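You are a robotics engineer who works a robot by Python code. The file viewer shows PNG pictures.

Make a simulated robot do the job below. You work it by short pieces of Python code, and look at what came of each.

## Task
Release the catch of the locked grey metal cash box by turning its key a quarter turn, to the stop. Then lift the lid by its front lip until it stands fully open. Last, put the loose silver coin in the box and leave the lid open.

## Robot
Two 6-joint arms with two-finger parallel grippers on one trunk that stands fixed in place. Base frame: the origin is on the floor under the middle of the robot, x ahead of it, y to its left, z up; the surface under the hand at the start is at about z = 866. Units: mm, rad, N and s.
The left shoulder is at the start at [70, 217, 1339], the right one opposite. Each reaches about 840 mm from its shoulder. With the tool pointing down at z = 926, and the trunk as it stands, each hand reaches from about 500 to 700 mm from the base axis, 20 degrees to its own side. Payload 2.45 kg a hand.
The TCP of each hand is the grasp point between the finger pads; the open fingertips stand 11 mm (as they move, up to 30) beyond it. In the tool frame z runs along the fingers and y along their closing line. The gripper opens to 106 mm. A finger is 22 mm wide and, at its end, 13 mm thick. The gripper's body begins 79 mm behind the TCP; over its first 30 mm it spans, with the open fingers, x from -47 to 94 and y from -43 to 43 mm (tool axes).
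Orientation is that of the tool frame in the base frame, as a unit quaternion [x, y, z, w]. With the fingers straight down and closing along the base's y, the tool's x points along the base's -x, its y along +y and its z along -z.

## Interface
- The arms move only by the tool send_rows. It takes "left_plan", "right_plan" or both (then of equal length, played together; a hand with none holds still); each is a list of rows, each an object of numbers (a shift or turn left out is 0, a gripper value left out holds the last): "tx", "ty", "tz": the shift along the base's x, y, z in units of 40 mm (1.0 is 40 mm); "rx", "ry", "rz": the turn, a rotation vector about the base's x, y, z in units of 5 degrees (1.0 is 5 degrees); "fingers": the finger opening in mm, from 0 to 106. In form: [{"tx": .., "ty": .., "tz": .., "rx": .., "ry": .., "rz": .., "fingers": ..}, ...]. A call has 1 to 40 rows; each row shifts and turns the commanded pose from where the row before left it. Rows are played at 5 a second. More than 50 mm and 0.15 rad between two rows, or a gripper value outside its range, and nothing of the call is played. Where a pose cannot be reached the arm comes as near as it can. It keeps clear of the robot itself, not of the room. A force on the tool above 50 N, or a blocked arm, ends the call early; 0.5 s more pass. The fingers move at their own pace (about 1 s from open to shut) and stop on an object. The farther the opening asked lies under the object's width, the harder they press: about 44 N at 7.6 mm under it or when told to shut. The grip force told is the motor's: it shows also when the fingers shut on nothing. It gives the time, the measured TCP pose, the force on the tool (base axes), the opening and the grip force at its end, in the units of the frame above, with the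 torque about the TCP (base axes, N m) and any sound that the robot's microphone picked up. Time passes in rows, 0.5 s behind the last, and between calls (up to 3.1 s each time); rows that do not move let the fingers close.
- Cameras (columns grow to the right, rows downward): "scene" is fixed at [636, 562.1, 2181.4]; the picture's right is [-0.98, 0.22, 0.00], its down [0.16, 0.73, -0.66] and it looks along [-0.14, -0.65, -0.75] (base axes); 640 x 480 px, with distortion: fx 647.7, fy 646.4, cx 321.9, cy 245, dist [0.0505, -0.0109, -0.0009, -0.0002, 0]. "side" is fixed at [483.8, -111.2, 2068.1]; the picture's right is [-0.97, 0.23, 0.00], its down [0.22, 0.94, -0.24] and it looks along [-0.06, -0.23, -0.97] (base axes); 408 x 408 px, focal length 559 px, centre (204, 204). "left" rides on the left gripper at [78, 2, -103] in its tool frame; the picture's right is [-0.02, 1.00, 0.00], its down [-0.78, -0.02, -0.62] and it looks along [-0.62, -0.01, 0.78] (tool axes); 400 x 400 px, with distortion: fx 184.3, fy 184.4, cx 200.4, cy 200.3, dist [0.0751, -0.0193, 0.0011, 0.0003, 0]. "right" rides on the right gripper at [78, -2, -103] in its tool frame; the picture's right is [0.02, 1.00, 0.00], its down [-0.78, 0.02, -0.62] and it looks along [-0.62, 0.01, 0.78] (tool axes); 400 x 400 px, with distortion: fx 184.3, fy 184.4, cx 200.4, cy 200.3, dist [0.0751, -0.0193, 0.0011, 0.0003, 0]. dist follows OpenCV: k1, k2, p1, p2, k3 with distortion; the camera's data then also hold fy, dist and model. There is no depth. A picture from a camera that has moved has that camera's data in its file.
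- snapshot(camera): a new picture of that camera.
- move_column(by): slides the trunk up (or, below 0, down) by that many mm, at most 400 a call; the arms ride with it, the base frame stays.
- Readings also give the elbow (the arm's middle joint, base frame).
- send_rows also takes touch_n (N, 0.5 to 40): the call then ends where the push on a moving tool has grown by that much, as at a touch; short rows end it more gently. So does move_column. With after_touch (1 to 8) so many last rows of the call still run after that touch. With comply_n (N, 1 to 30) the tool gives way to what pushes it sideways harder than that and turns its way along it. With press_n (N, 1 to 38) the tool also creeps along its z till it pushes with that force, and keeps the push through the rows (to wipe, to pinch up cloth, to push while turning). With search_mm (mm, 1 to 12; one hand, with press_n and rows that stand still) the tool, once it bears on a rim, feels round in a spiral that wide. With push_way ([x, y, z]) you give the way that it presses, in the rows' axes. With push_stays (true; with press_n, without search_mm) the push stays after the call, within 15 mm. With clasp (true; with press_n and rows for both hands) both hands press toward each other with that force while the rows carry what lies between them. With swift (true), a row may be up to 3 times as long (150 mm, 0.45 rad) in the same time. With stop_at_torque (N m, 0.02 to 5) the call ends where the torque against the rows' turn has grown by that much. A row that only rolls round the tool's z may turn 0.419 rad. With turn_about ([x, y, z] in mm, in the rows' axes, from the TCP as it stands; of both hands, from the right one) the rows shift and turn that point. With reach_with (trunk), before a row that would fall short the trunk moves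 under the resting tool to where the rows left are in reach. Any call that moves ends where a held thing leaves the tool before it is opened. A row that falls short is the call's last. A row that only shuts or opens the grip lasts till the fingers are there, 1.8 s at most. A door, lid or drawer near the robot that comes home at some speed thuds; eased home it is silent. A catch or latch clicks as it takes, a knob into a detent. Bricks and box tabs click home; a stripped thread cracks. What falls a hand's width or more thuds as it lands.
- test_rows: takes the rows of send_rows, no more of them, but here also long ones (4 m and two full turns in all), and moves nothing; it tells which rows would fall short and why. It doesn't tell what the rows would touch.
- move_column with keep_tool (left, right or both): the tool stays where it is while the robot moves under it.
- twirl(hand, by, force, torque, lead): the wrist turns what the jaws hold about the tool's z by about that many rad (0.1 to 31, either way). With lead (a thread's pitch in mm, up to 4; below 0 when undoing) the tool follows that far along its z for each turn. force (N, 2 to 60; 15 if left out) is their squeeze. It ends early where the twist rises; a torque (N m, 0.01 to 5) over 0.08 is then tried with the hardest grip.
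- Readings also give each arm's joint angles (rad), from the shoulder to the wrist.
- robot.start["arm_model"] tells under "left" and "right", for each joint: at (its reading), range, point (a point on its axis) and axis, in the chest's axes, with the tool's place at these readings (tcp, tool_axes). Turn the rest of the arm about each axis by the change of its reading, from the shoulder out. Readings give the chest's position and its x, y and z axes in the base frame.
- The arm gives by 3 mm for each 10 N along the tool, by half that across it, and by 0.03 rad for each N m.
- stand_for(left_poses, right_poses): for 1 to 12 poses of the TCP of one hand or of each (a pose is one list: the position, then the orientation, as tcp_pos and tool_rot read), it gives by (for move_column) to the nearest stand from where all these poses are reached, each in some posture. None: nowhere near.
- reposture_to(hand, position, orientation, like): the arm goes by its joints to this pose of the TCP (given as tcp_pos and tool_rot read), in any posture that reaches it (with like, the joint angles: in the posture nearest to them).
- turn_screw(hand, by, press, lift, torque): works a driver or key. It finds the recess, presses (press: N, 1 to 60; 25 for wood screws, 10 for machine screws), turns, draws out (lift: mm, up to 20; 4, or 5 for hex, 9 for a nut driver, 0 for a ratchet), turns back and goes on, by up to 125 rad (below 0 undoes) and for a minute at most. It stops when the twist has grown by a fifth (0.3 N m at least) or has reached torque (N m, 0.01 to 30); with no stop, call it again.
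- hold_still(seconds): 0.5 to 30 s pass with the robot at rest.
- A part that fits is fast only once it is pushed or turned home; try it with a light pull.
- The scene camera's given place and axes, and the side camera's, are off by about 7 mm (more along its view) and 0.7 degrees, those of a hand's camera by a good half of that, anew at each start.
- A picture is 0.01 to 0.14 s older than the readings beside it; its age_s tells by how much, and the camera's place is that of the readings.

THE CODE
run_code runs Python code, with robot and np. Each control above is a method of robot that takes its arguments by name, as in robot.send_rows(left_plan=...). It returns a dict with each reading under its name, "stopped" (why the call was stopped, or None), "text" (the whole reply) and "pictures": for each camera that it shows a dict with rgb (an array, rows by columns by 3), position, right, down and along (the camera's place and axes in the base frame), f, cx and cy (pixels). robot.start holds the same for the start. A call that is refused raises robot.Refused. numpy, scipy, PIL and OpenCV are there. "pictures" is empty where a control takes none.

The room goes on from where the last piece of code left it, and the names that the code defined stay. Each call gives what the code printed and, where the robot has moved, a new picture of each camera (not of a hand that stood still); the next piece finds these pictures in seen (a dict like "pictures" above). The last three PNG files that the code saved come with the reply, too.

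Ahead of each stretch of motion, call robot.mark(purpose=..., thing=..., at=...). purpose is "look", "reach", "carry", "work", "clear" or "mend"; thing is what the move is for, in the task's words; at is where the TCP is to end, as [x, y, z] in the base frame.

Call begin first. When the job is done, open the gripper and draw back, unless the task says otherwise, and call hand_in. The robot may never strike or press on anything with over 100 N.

Request:
begin()

```text
The code runs in /workdir/runs/start0.
clock: 0.0
left_tcp_pos: [401.8, 336.9, 1239.1]
left_tool_rot: [-0.001, 1.0, 0.0, 0.0]
left_contact_force: [1.0, 0.6, 0.6]
left_torque: [-0.02, -0.01, 0.03]
left_grip_width: 105.9
left_grasp_force: 0.1
left_joint angles: [-0.012, 2.365, 0.0, 2.061, 2.297, -1.216, 0.36]
left_elbow: [103.1, 426.2, 1552.1]
right_tcp_pos: [388.0, -463.3, 1272.1]
right_tool_rot: [0.001, 1.0, -0.001, -0.001]
right_contact_force: [0.3, 0.7, 0.4]
right_torque: [-0.03, 0.01, -0.04]
right_grip_width: 105.9
right_grasp_force: 0.1
right_joint angles: [0.36, 1.698, 0.0, 1.815, 1.782, -1.887, 0.257]
right_elbow: [83.2, -510.7, 1381.5]
trunk travel left (down, up): [-812.0, 128.0]
chest position: [3.0, -0.3, 1338.9]
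chest axes: [[1.0, 0.0, -0.002], [0.0, 1.0, 0.0005], [0.002, -0.0005, 1.0]]
at 0 s; pictures: scene, right, left, side
```

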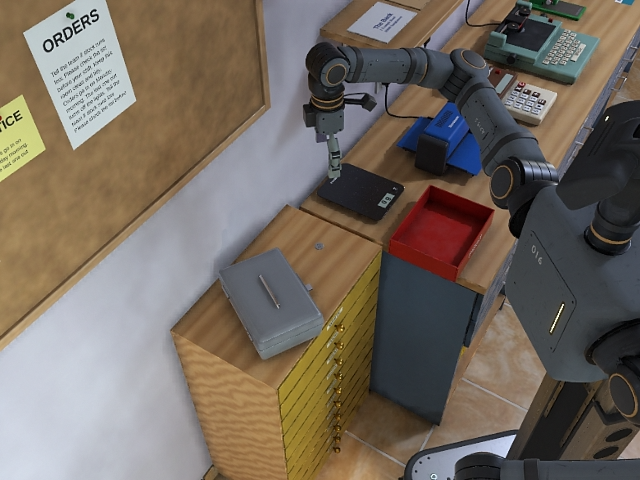

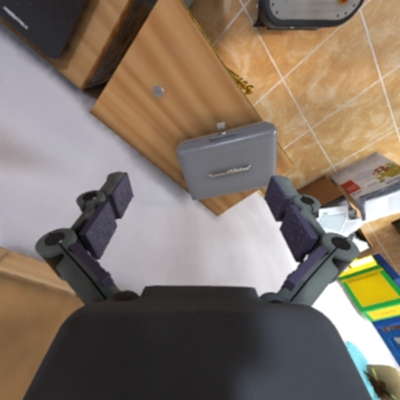

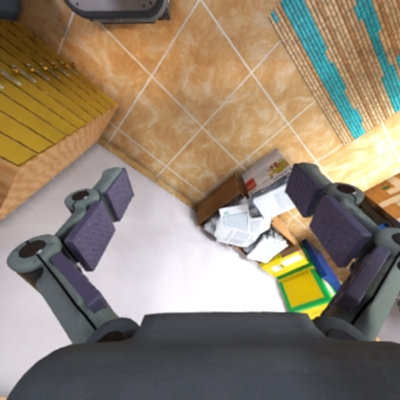

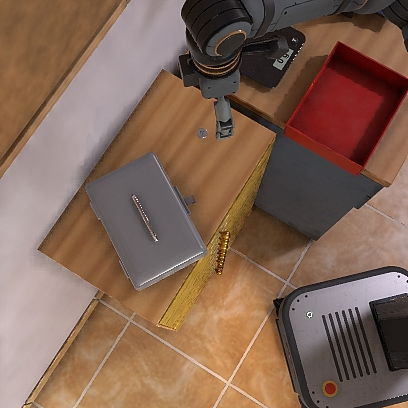

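```python
import numpy as np, cv2
from PIL import Image
S=robot.start
print(S.keys())
for k,p in S['pictures'].items():
    print(k,{a:b for a,b in p.items() if a!='rgb'})
print(S['arm_model'])
def crop(p,x0,y0,x1,y1,s,name):
    im=Image.fromarray(p['rgb']).crop((x0,y0,x1,y1)).resize(((x1-x0)*s,(y1-y0)*s),Image.BICUBIC); im.save(name)
P=S['pictures']
crop(P['scene'],200,220,350,370,6,'a.png')
crop(P['side'],70,110,240,310,5,'b.png')
crop(P['right'],140,70,300,220,6,'c.png')
```

```text
dict_keys(['stopped', 'text', 'clock', 'left_tcp_pos', 'left_tool_rot', 'left_contact_force', 'left_torque', 'left_grip_width', 'left_grasp_force', 'left_joint angles', 'left_elbow', 'right_tcp_pos', 'right_tool_rot', 'right_contact_force', 'right_torque', 'right_grip_width', 'right_grasp_force', 'right_joint angles', 'right_elbow', 'trunk travel left (down, up)', 'chest position', 'chest axes', 'pictures', 'arm_model'])
scene {'position': array([ 636. ,  562.1, 2181.4]), 'right': array([-0.976 ,  0.2177,  0.    ]), 'down': array([ 0.1631,  0.7311, -0.6625]), 'along': array([-0.1442, -0.6466, -0.7491]), 'f': 647.7, 'cx': 321.9, 'cy': 245.0, 'fy': 646.4, 'dist': array([ 0.0505, -0.0109, -0.0009, -0.0002,  0.    ]), 'model': 'radial', 'age_s': 0.105}
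right {'position': array([ 312.1, -464.7, 1376.3]), 'right': array([-2.090e-02,  9.998e-01,  8.000e-04]), 'down': array([0.784 , 0.0159, 0.6207]), 'along': array([ 0.6205,  0.0135, -0.7841]), 'f': 184.3, 'cx': 200.4, 'cy': 200.3, 'fy': 184.4, 'dist': array([ 0.0751, -0.0193,  0.0011,  0.0003,  0.    ]), 'model': 'radial', 'age_s': 0.015}
left {'position': array([ 324.1,  337.3, 1342.3]), 'right': array([0.0217, 0.9998, 0.002 ]), 'down': array([ 0.7838, -0.0182,  0.6208]), 'along': array([ 0.6206, -0.0118, -0.7841]), 'f': 184.3, 'cx': 200.4, 'cy': 200.3, 'fy': 184.4, 'dist': array([ 0.0751, -0.0193,  0.0011,  0.0003,  0.    ]), 'model': 'radial', 'age_s': 0.032}
side {'position': array([ 483.8, -111.2, 2068.1]), 'right': array([-0.973,  0.231,  0.   ]), 'down': array([ 0.2242,  0.9443, -0.2408]), 'along': array([-0.0556, -0.2343, -0.9706]), 'f': 559.1, 'cx': 204.0, 'cy': 204.0, 'age_s': 0.097}
{'left': {'at': [-0.01152, 2.36457, 0.0, 2.06106, 2.29703, -1.21632, 0.35936], 'range': [[-1.15192, 2.96706], [-0.40143, 2.56563], [0.0, 0.0], [0.03491, 2.51327], [-2.86234, 2.86234], [-2.00713, 0.95993], [-3.00197, 3.00197]], 'point': [[67.3, 148.3, 0.5], [67.3, 217.4, 0.5], [67.9, 280.0, 64.1], [98.9, 426.1, 212.3], [203.7, 410.4, 195.2], [396.4, 337.9, 119.8], [396.6, 337.9, 64.8]], 'axis': [[0.0, -1.0, 0.0005], [1.0, 0.0, -0.0095], [0.0, 0.0, 0.0], [-0.0067, 0.7126, -0.7015], [-0.879, 0.3303, 0.3439], [-0.3521, -0.936, -0.0008], [-0.0034, 0.0005, 1.0]], 'slides': [False, False, False, False, False, False, False], 'tcp': [397.2, 337.8, -97.2], 'tool_axes': [[-1.0, 0.0004, -0.0034], [0.0004, 1.0, -0.0005], [0.0034, -0.0005, -1.0]]}, 'right': {'at': [0.35884, 1.69768, 0.0, 1.81602, 1.78268, -1.8867, 0.25639], 'range': [[-1.15192, 2.96706], [-0.40143, 2.56563], [0.0, 0.0], [0.03491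, 2.51327], [-2.86234, 2.86234], [-2.00713, 0.95993], [-3.00197, 3.00197]], 'point': [[67.3, -147.0, 0.6], [67.3, -216.0, 0.7], [63.3, -304.6, 11.3], [81.7, -511.2, 46.5], [181.9, -514.8, 84.8], [383.3, -462.0, 153.5], [383.5, -462.0, 98.5]], 'axis': [[0.0, -1.0, 0.0005], [-0.9356, -0.0002, -0.353], [0.0, 0.0, 0.0], [-0.3502, 0.1269, 0.928], [0.9185, 0.2409, 0.3136], [0.2533, -0.9674, 0.0014], [0.0033, -0.0006, -1.0]], 'slides': [False, False, False, False, False, False, False], 'tcp': [384.0, -462.1, -63.5], 'tool_axes': [[-1.0, 0.0003, -0.0033], [0.0003, 1.0, -0.0006], [0.0033, -0.0006, -1.0]]}}
at 0 s; pictures: a.png, b.png, c.png
```

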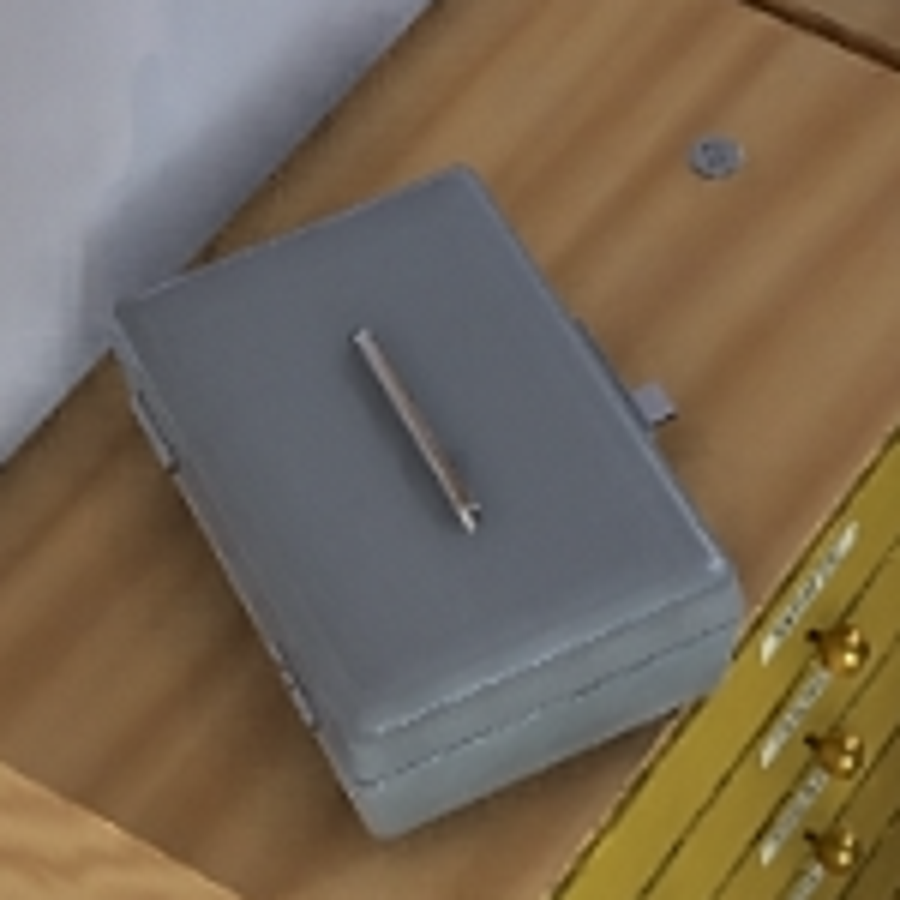

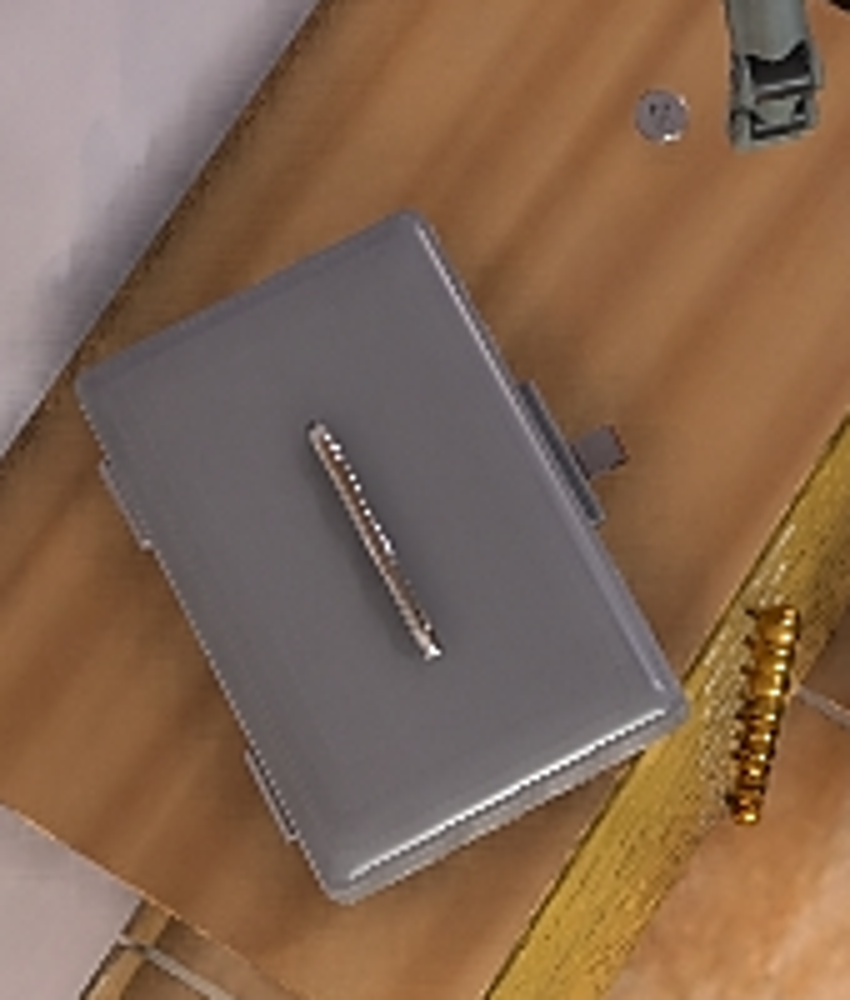

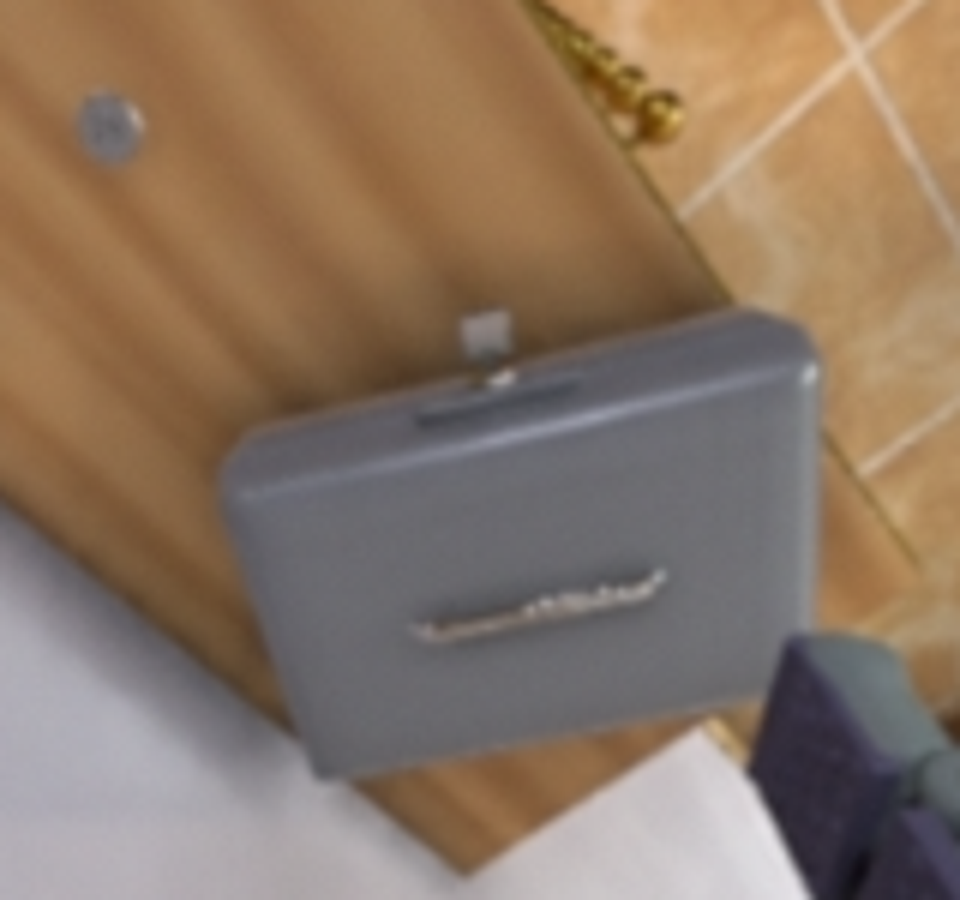

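```python
from scipy.spatial.transform import Rotation as Rot
np.set_printoptions(precision=2,suppress=True,linewidth=150)
def Kof(p):
    return np.array([[p['f'],0,p['cx']],[0,p.get('fy',p['f']),p['cy']],[0,0,1]],float), np.array(p.get('dist',np.zeros(5)),float)
def ray(p,u,v):
    K,d=Kof(p)
    x,y=cv2.undistortPoints(np.array([[[u,v]]],float),K,d)[0,0]
    r=np.array(p['right'])*x+np.array(p['down'])*y+np.array(p['along'])
    return np.array(p['position'],float), r/np.linalg.norm(r)
def proj(p,X):
    K,d=Kof(p)
    X=np.atleast_2d(np.array(X,float))-p['position']
    C=np.stack([X@p['right'],X@p['down'],X@p['along']],1)
    return cv2.projectPoints(C,np.zeros(3),np.zeros(3),K,d)[0][:,0]
def tri(obs):
    A=np.zeros((3,3));b=np.zeros(3);rs=[]
    for p,u,v in obs:
        o,r=ray(p,u,v);M=np.eye(3)-np.outer(r,r);A+=M;b+=M@o;rs.append((o,M))
    X=np.linalg.solve(A,b)
    return X,np.array([np.linalg.norm(M@(X-o)) for o,M in rs])
def onz(p,u,v,z):
    o,r=ray(p,u,v);return o+r*(z-o[2])/r[2]
a=lambda u,v:(P['scene'],200+u/6-.5,220+v/6-.5)
b=lambda u,v:(P['side'],70+u/5-.5,110+v/5-.5)
c=lambda u,v:(P['right'],140+u/6-.5,70+v/6-.5)
pts={'coin':[a(716,157),b(662,116),c(111,127)],
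'key':[a(654,402),b(601,450),c(486,333)],
'handle R':[a(361,335),b(316,430),c(420,631)],
'handle L':[a(471,527),b(431,654),c(660,584)],
'lid FR':[a(462,172),b(415,222),c(238,493)],
'lid FL':[a(722,570),b(668,702),c(810,372)],
'lid BR':[a(122,310),b(88,388),c(322,775)],
'lid BL':[a(368,737),b(342,882)],
'lip R':[a(580,320),b(530,383),c(415,418)],
'lip L':[b(606,516),c(580,382)],
'cab BL':[(P['scene'],171,330),(P['side'],38,250),c(468,876)],
'cab FL':[(P['scene'],277,389),(P['side'],158,324),c(920,572)],
'cab BR':[(P['scene'],288,205),(P['side'],164,69),(P['right'],91,112)],
'cab FR':[(P['scene'],382,247),(P['side'],276,134)],
}
for k,o in pts.items(): print(k,*tri(o))
```

```text
coin [ 387.19 -561.91  877.08] [6.43 5.43 1.43]
key [ 449.1  -411.28  904.14] [3.94 4.93 1.22]
handle R [ 563.46 -434.98  949.46] [5.45 4.74 0.78]
handle L [ 537.44 -332.44  948.57] [4.21 5.26 1.23]
lid FR [ 505.26 -514.77  945.37] [8.45 5.08 3.68]
lid FL [ 447.91 -292.16  947.24] [2.54 5.4  2.94]
lid BR [ 655.4  -479.27  936.28] [6.87 6.17 0.75]
lid BL [ 591.3  -250.26  941.88] [4.28 4.28]
lip R [ 473.6  -439.73  931.17] [4.31 5.8  1.73]
lip L [ 453.64 -375.19  938.53] [4.53 4.53]
cab BL [ 796.15 -388.35  856.91] [4.52 4.6  0.22]
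cab FL [ 574.5  -173.9   858.51] [1.89 5.55 3.75]
cab BR [ 438.45 -735.64  872.91] [6.98 7.56 3.79]
cab FR [ 224.62 -520.05  878.72] [5.08 5.08]
at 0 s; pictures: none, as the robot has not moved
```

```python
def avg(cam,n=10):
    ims=[];p=None
    for i in range(n):
        r=robot.snapshot(camera=cam); p=dict(r['pictures'][cam]); ims.append(p['rgb'].astype(float))
    p['rgbf']=np.mean(ims,0); p['rgb']=np.clip(p['rgbf']+.5,0,255).astype(np.uint8)
    return p
A0={k:avg(k,8) for k in ['scene','side','right']}
def crop(p,x0,y0,x1,y1,s,name,gain=1.0,pts=None,lines=None):
    im=np.clip(p.get('rgbf',p['rgb'].astype(float))[y0:y1,x0:x1]*gain,0,255).astype(np.float32)
    im=np.clip(cv2.resize(im,None,fx=s,fy=s,interpolation=cv2.INTER_LANCZOS4),0,255).astype(np.uint8).copy()
    f=lambda X:[(int(round((u+.5-x0)*s)),int(round((v+.5-y0)*s))) for u,v in proj(p,X)]
    if pts is not None:
        for q in f(pts): cv2.circle(im,q,3,(255,0,0),-1)
    if lines is not None:
        for L in lines:
            q=f(L)
            for i in range(len(q)-1): cv2.line(im,q[i],q[i+1],(0,255,0),1,cv2.LINE_AA)
    Image.fromarray(im).save(name)
crop(A0['scene'],285,262,335,312,18,'a.png',1.4)
crop(A0['side'],165,175,215,225,18,'b.png',1.4)
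crop(A0['right'],197,107,247,157,18,'c.png',1.4)
```

```text
at 0 s; pictures: a.png, b.png, c.png
```

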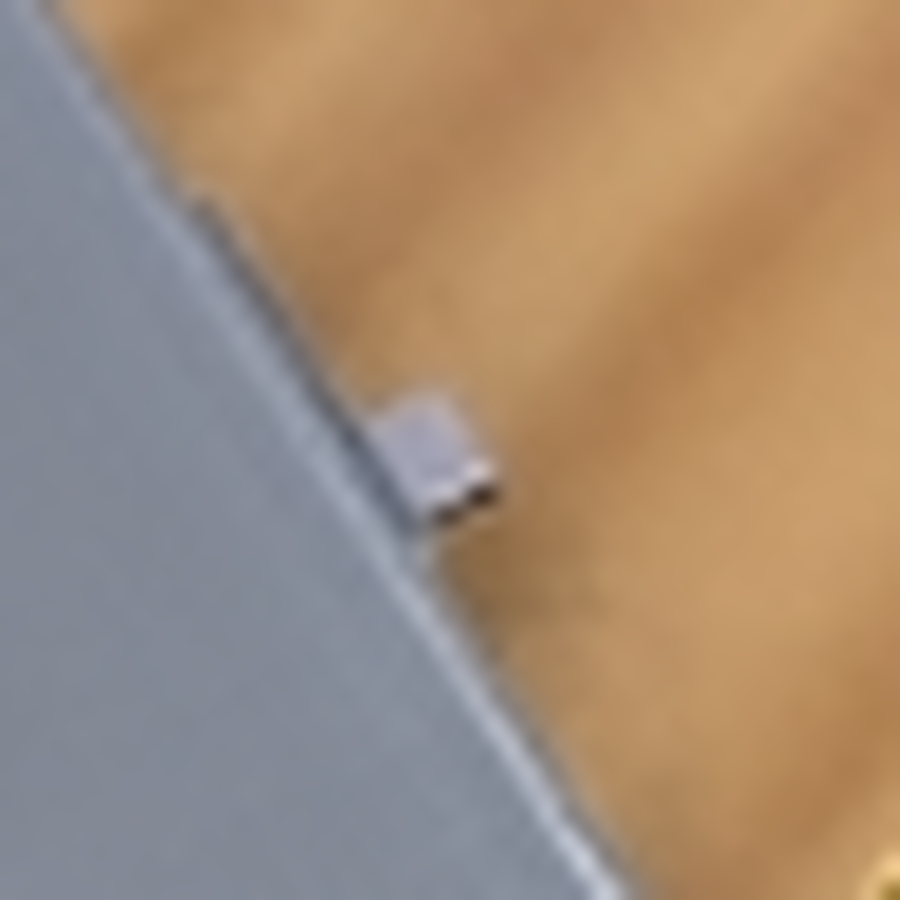

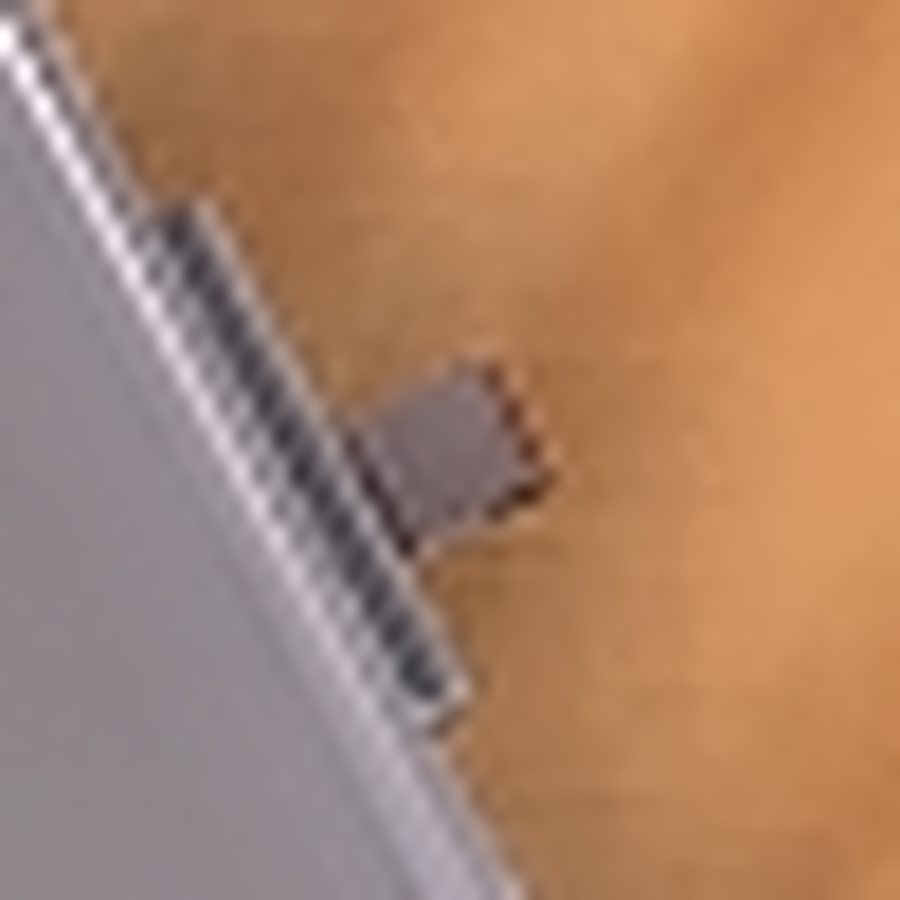

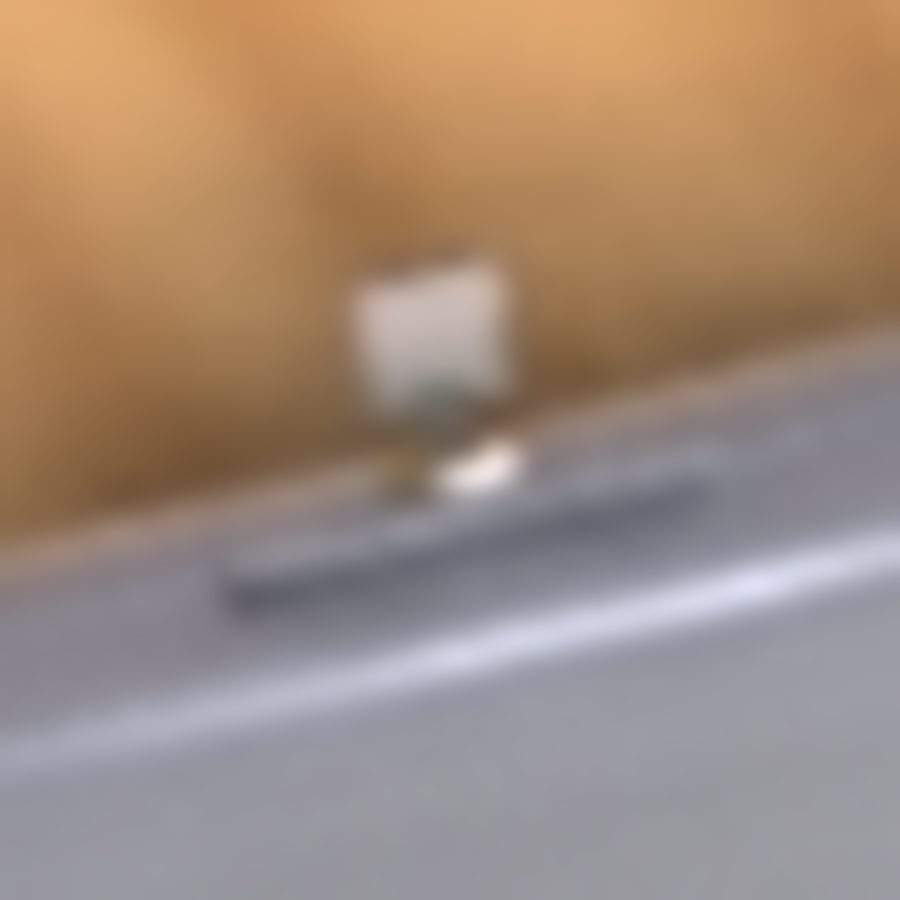

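```python
crop(A0['scene'],160,90,520,420,4,'a.png',1.3)
crop(A0['side'],20,20,408,340,4,'b.png',1.3)
crop(A0['right'],0,0,400,320,4,'c.png',1.2)
```

```text
at 0 s; pictures: a.png, b.png, c.png
```

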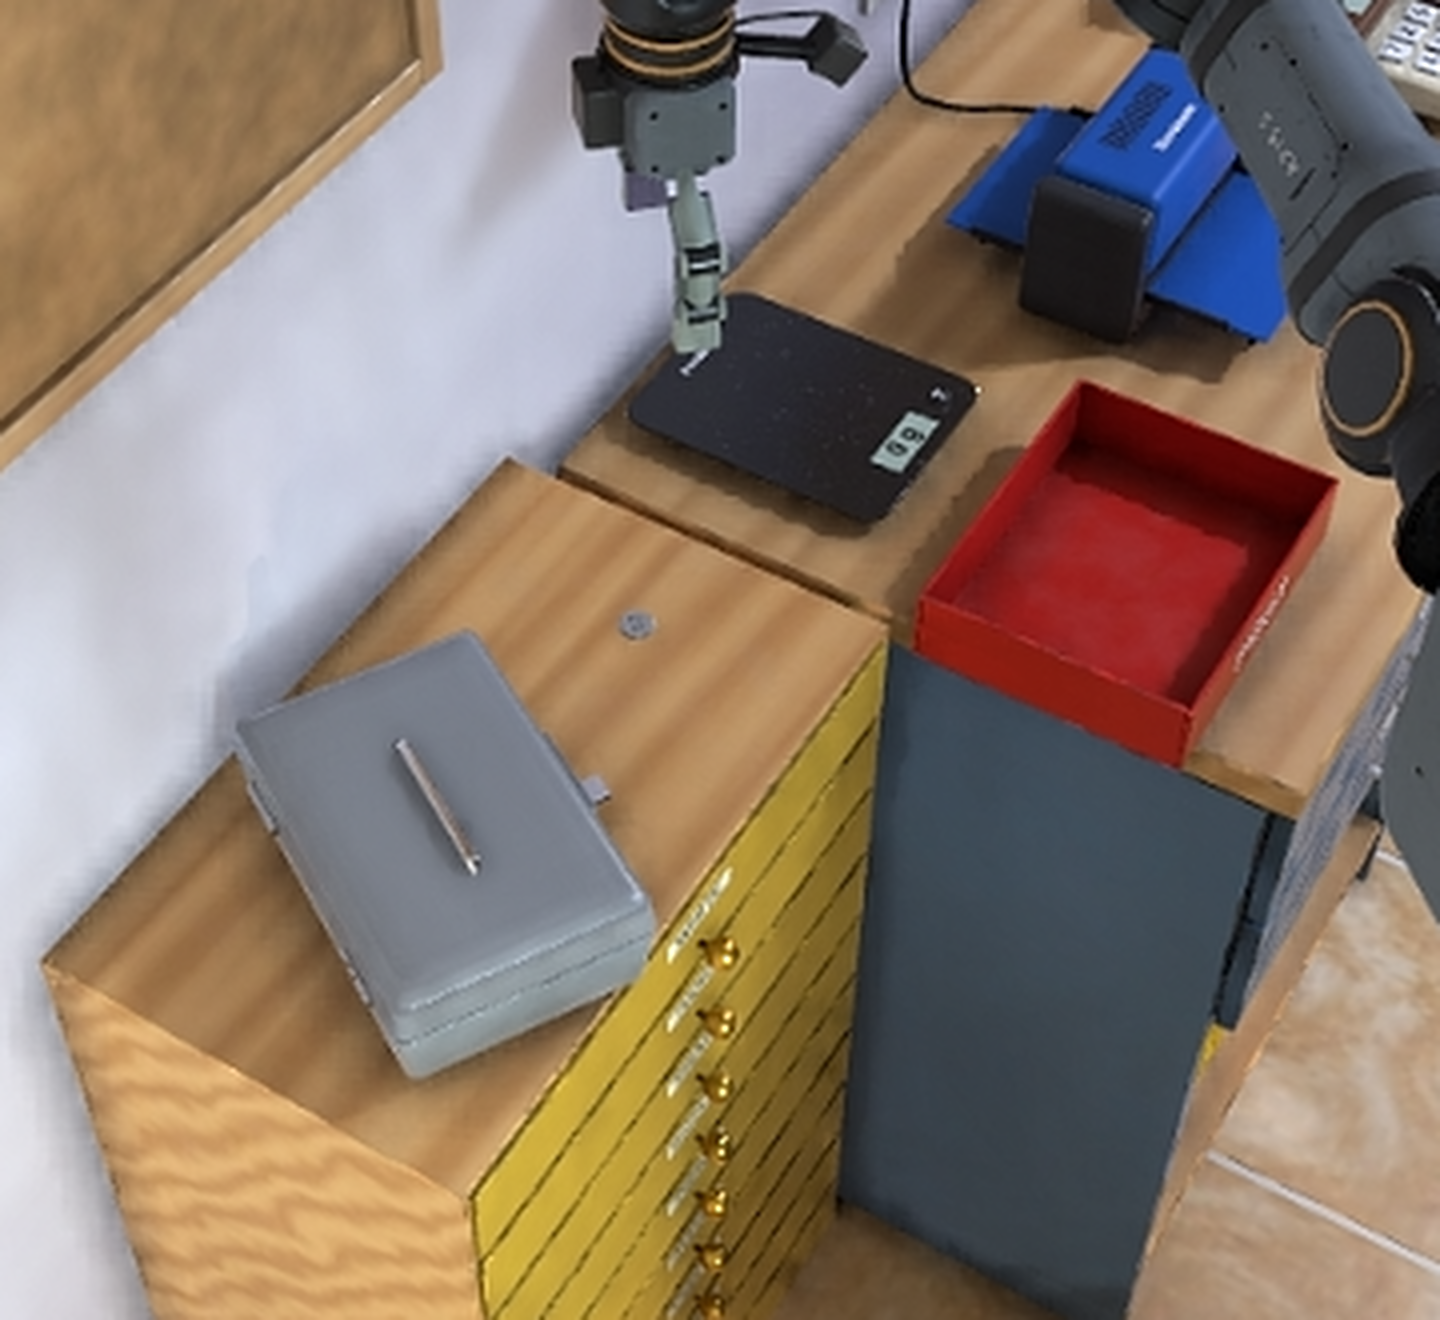

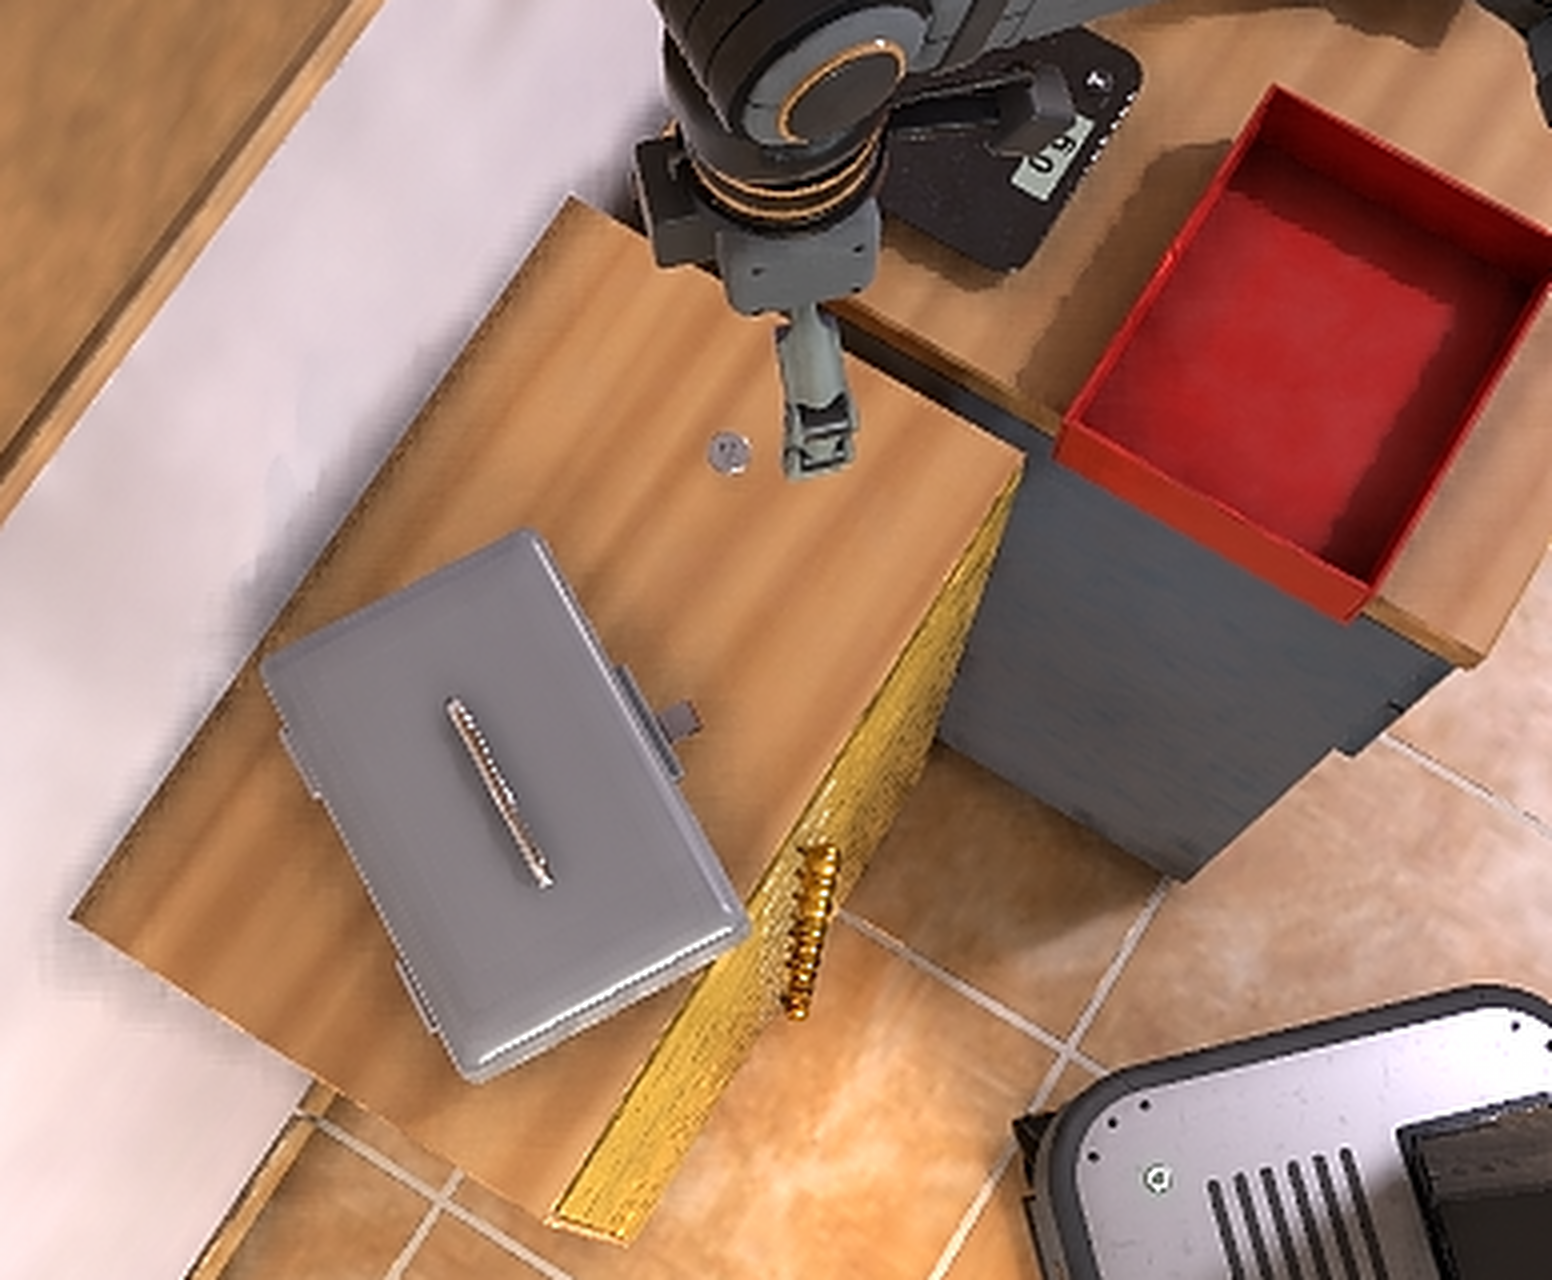

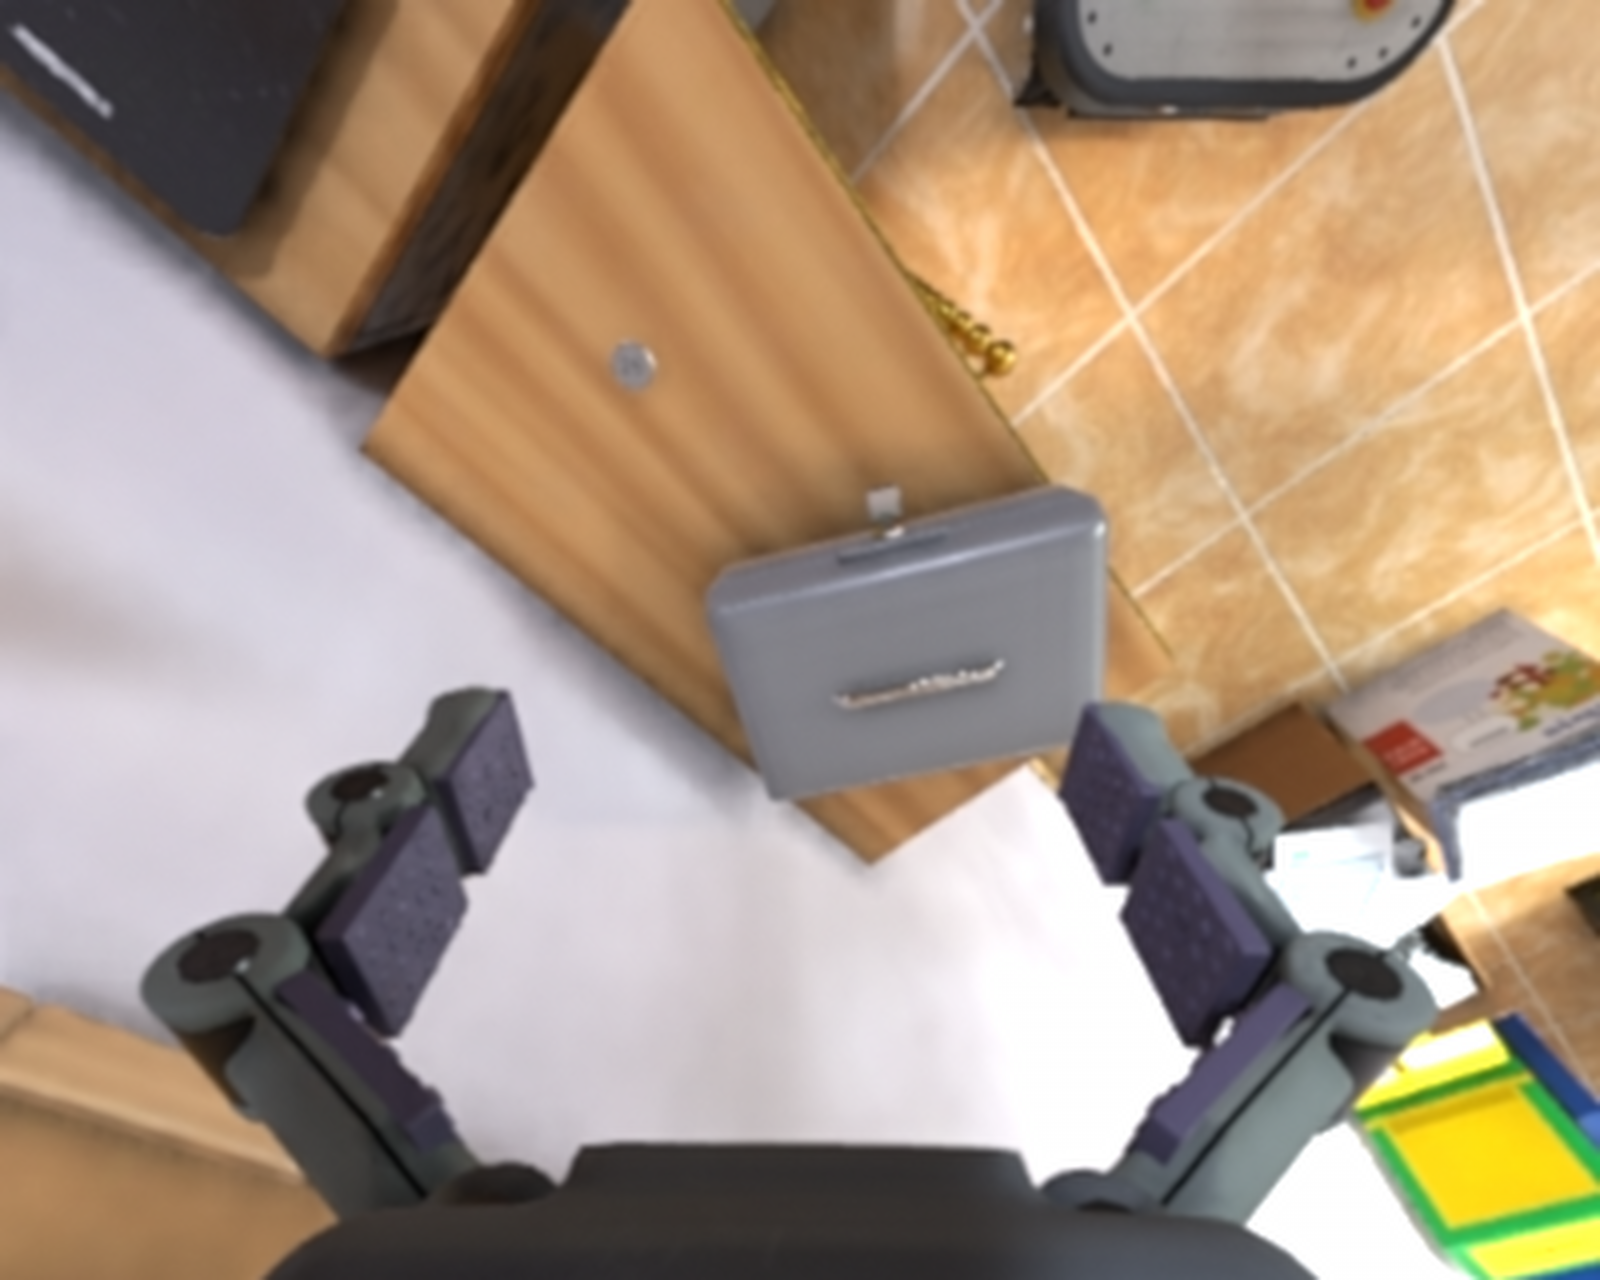

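```python
from scipy.optimize import least_squares
def corr(p,e):
    q=dict(p); M=np.stack([p['right'],p['down'],p['along']],1).astype(float)
    U,_,Vt=np.linalg.svd(M); M=U@Vt
    q['position']=np.array(p['position'])+M@e[:3]
    M2=M@Rot.from_rotvec(np.radians(e[3:])).as_matrix()
    q['right'],q['down'],q['along']=M2.T
    return q
PIC={'sc0':('scene',A0['scene']),'si0':('side',A0['side']),'r0':('right',A0['right'])}
mk=lambda key,x0,y0,s:(lambda u,v:(key,x0+u/s-.5,y0+v/s-.5))
a=mk('sc0',160,90,4); b=mk('si0',20,20,4); c=mk('r0',0,0,4)
a2=mk('sc0',285,262,18); b2=mk('si0',165,175,18); c2=mk('r0',197,107,18)
OBS={'coin':[a(637,625),b(730,453),c(633,366)],
'cabBL':[a(43,962),b(70,918),c(871,866)],
'cabBR':[a(511,457),b(572,195),c(360,449)],
'cabFL':[a(470,1197),b(553,1220),c(1173,660)],
'cabFR':[a(888,628),b(1024,455)],
'key':[a2(430,455),b2(452,452),c2(434,340)],
'hR':[a(401,743),b(454,704),c(840,700)],
'hL':[a(475,872),b(545,884),c(1001,668)],
'lipR':[a2(208,195),b2(205,200),c2(220,555)],
'lipL':[b2(470,698),c2(712,447)],
'knob':[a(724,953),b(822,860),c(1001,356)],
'trayA':[a(920,598),b(1064,417)],
'trayB':[a(1191,710),b(1372,589)],
'trayC':[a(1080,381),b(1275,86)],
'deskBL':[a(558,466),c(326,358)],
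'deskFL':[a(1303,795),b(1482,655)],
'tile1':[b(1068,1052),c(975,27)],
'scr1':[b(1094,1157),c(1107,49)],
'scr2':[b(1113,1123),c(1092,17)],
}
ZC={'cabBL':('t',0),'cabBR':('t',0),'cabFL':('t',0),'cabFR':('t',0),'coin':('t',2),'tile1':('f',0)}
SIG={}
def BA(verbose=True,zt_sig=2.0,zt0=866,extra=None):
    names=list(OBS); cams=['scene','side','right']
    X0=[tri([(PIC[k][1],u,v) for k,u,v in OBS[n]])[0] for n in names]
    x0=np.r_[np.zeros(18),866,np.ravel(X0)]
    def res(x,det=False):
        E={c_:x[6*i:6*i+6] for i,c_ in enumerate(cams)}; zt=x[18]; X=x[19:].reshape(-1,3)
        Q={k:corr(p,E[c_]) for k,(c_,p) in PIC.items()}
        r=[];D={}
        for n,Xi in zip(names,X):
            D[n]=[]
            for k,u,v in OBS[n]:
                d=proj(Q[k],Xi)[0]-[u,v]; r+=list(d/SIG.get(n,0.5)); D[n].append(np.linalg.norm(d))
            if n in ZC: r.append((Xi[2]-(zt if ZC[n][0]=='t' else 0)-ZC[n][1])/0.5)
        for c_ in cams:
            s=0.55 if c_=='right' else 1
            r+=list(E[c_]/(s*np.array([4,4,7,.4,.4,.4])))
        r.append((zt-zt0)/zt_sig)
        if extra: r+=list(extra(Q,dict(zip(names,X)),zt))
        if det: return E,zt,dict(zip(names,X)),D,Q
        return np.array(r)
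    s=least_squares(res,x0,loss='soft_l1',f_scale=2,x_scale='jac')
    E,zt,X,D,Q=res(s.x,True)
    if verbose:
        print(E,zt)
        for n in names: print(n,X[n],np.array(D[n]))
    return E,zt,X,Q
E,zt,X,Q=BA()
```

```text
{'scene': array([ 0.08, -0.11,  6.76, -0.16,  0.25,  0.62]), 'side': array([-1.96, -1.6 ,  2.08, -0.17, -0.07, -0.08]), 'right': array([  1.08,   1.26, -10.47,  -0.1 ,   0.16,  -0.11])} 864.4062379101784
coin [ 385.42 -563.81  866.44] [0.16 0.21 0.15]
cabBL [ 794.96 -385.58  864.39] [0.24 0.15 0.25]
cabBR [ 438.17 -742.52  864.45] [0.46 0.25 0.26]
cabFL [ 573.43 -169.66  864.28] [0.09 0.36 0.76]
cabFR [ 221.66 -524.73  864.39] [0.15 0.1 ]
key [ 448.66 -408.32  901.56] [0.33 0.06 0.32]
hR [ 561.98 -431.69  950.85] [0.19 0.29 0.2 ]
hL [ 536.13 -328.35  949.97] [0.08 0.1  0.08]
lipR [ 470.97 -438.47  927.53] [0.45 0.19 0.29]
lipL [ 454.35 -372.69  927.54] [0.18 0.19]
knob [ 383.93 -331.51  810.01] [0.18 0.88 0.59]
trayA [ 194.94 -539.79  870.83] [0.02 0.02]
trayB [  57.07 -399.06  879.22] [0.1  0.09]
trayC [  21.47 -709.66  877.86] [0.31 0.24]
deskBL [ 397.55 -768.41  819.97] [0.37 0.32]
deskFL [ -16.62 -361.41  814.75] [0.13 0.11]
tile1 [ 143.78 -247.89   -0.  ] [0.03 0.05]
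scr1 [ 187.21 -146.11  251.58] [0.02 0.02]
scr2 [ 165.16 -168.44  252.35] [0.05 0.04]
at 0 s; pictures: none, as the robot has not moved
```

```python
AM=S['arm_model']['right']
at=np.array(AM['at']);rng=np.array(AM['range']);PT=np.array(AM['point']);AX=np.array(AM['axis'])
CH=np.array(S['chest position']);CA=np.array(S['chest axes']).T
def fk(q,dz=0,full=False):
    R=np.eye(3);t=np.zeros(3);J=[]
    for i in range(7):
        J.append(R@PT[i]+t)
        if i==2: continue
        Ri=Rot.from_rotvec(AX[i]/np.linalg.norm(AX[i])*(q[i]-at[i])).as_matrix()
        t=t+R@(PT[i]-Ri@PT[i]);R=R@Ri
    o=CH+[0,0,dz]
    p=o+CA@(R@np.array(AM['tcp'])+t);M=CA@R@np.array(AM['tool_axes']).T
    if full: return p,M,[o+CA@j for j in J]
    return p,M
idx=[0,1,3,4,5,6]
def ik(p,M,q0,dz=0):
    def f(x):
        q=np.zeros(7);q[idx]=x;pp,MM=fk(q,dz)
        return np.r_[(pp-p)/200,Rot.from_matrix(MM@M.T).as_rotvec()]
    s=least_squares(f,np.clip(np.array(q0)[idx],rng[idx,0]+1e-4,rng[idx,1]-1e-4),bounds=(rng[idx,0],rng[idx,1]))
    q=np.zeros(7);q[idx]=s.x;return q,np.linalg.norm(s.fun)
def allik(p,M,dz=0,n=25):
    out=[];g=np.random.default_rng(0)
    for i in range(n):
        q,e=ik(p,M,g.uniform(rng[:,0],rng[:,1]),dz)
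        if e<2e-3 and not any(np.abs(q-o).max()<.05 for o in out): out.append(q)
    return out
print(fk(S['right_joint angles']))
UP=np.array([0,0,1.]);yaw=np.radians(14.1)
av=np.array([np.cos(yaw),np.sin(yaw),0]);lv=np.cross(UP,av)
KEY=X['key']-[0,0,1.5]
def RV(ax,deg): return Rot.from_rotvec(np.array(ax,float)*np.radians(deg)).as_matrix()
def keypose(al,phi,be=0,side=1):
    M=np.stack([side*lv,side*UP,av],1)
    M=RV(av,phi)@RV(UP,-side*al)@RV(lv,be)@M
    return KEY-22*M[:,2],M
for side in [1,-1]:
  for dz in [0,-100,-200]:
    for phi in [0,90]:
        p,M=keypose(30,side*phi,3,side)
        for q in allik(p,M,dz,12):
            J=fk(q,dz,True)[2];print(side,dz,phi,q,'elbow',J[3],'wrist',J[5])
```

```text
(array([ 386.95, -462.82, 1274.9 ]), array([[-1.,  0.,  0.],
       [ 0.,  1., -0.],
       [-0., -0., -1.]]))
1 0 0 [-0.56  0.42  0.    1.63  1.03  0.54  1.04] elbow [ -49.15 -338.27 1093.79] wrist [ 219.11 -342.97  912.54]
1 0 0 [-0.56  0.42  0.    1.63 -2.11 -0.54 -2.1 ] elbow [ -49.18 -338.22 1093.78] wrist [ 219.12 -342.95  912.61]
1 0 90 [-0.77  1.18  0.    1.73  0.54  0.2  -2.67] elbow [  13.38 -491.88 1238.04] wrist [ 251.23 -470.84 1019.36]
1 0 90 [-0.77  1.18  0.    1.73 -2.6  -0.2   0.47] elbow [  13.36 -491.87 1238.02] wrist [ 251.22 -470.77 1019.38]
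1 -100 0 [-0.76  0.76  0.    2.02  1.69  0.68  0.59] elbow [ -57.35 -420.6  1062.12] wrist [ 219.11 -342.95  912.54]
1 -100 0 [-0.76  0.76  0.    2.02 -1.45 -0.68 -2.55] elbow [ -57.4  -420.56 1062.11] wrist [ 219.11 -342.97  912.61]
-1 0 0 [-0.08  0.72  0.    0.8   2.58 -1.38  2.52] elbow [  82.06 -412.35 1113.8 ] wrist [ 277.22 -574.36  912.56]
-1 0 90 [-0.79  1.15  0.    1.8  -1.69 -0.17 -0.46] elbow [   5.95 -488.53 1233.53] wrist [ 245.15 -446.53 1019.4 ]
-1 0 90 [-0.79  1.16  0.    1.8   1.45  0.17  2.68] elbow [   5.99 -488.55 1233.56] wrist [ 245.12 -446.56 1019.34]
at 0 s; pictures: none, as the robot has not moved
```

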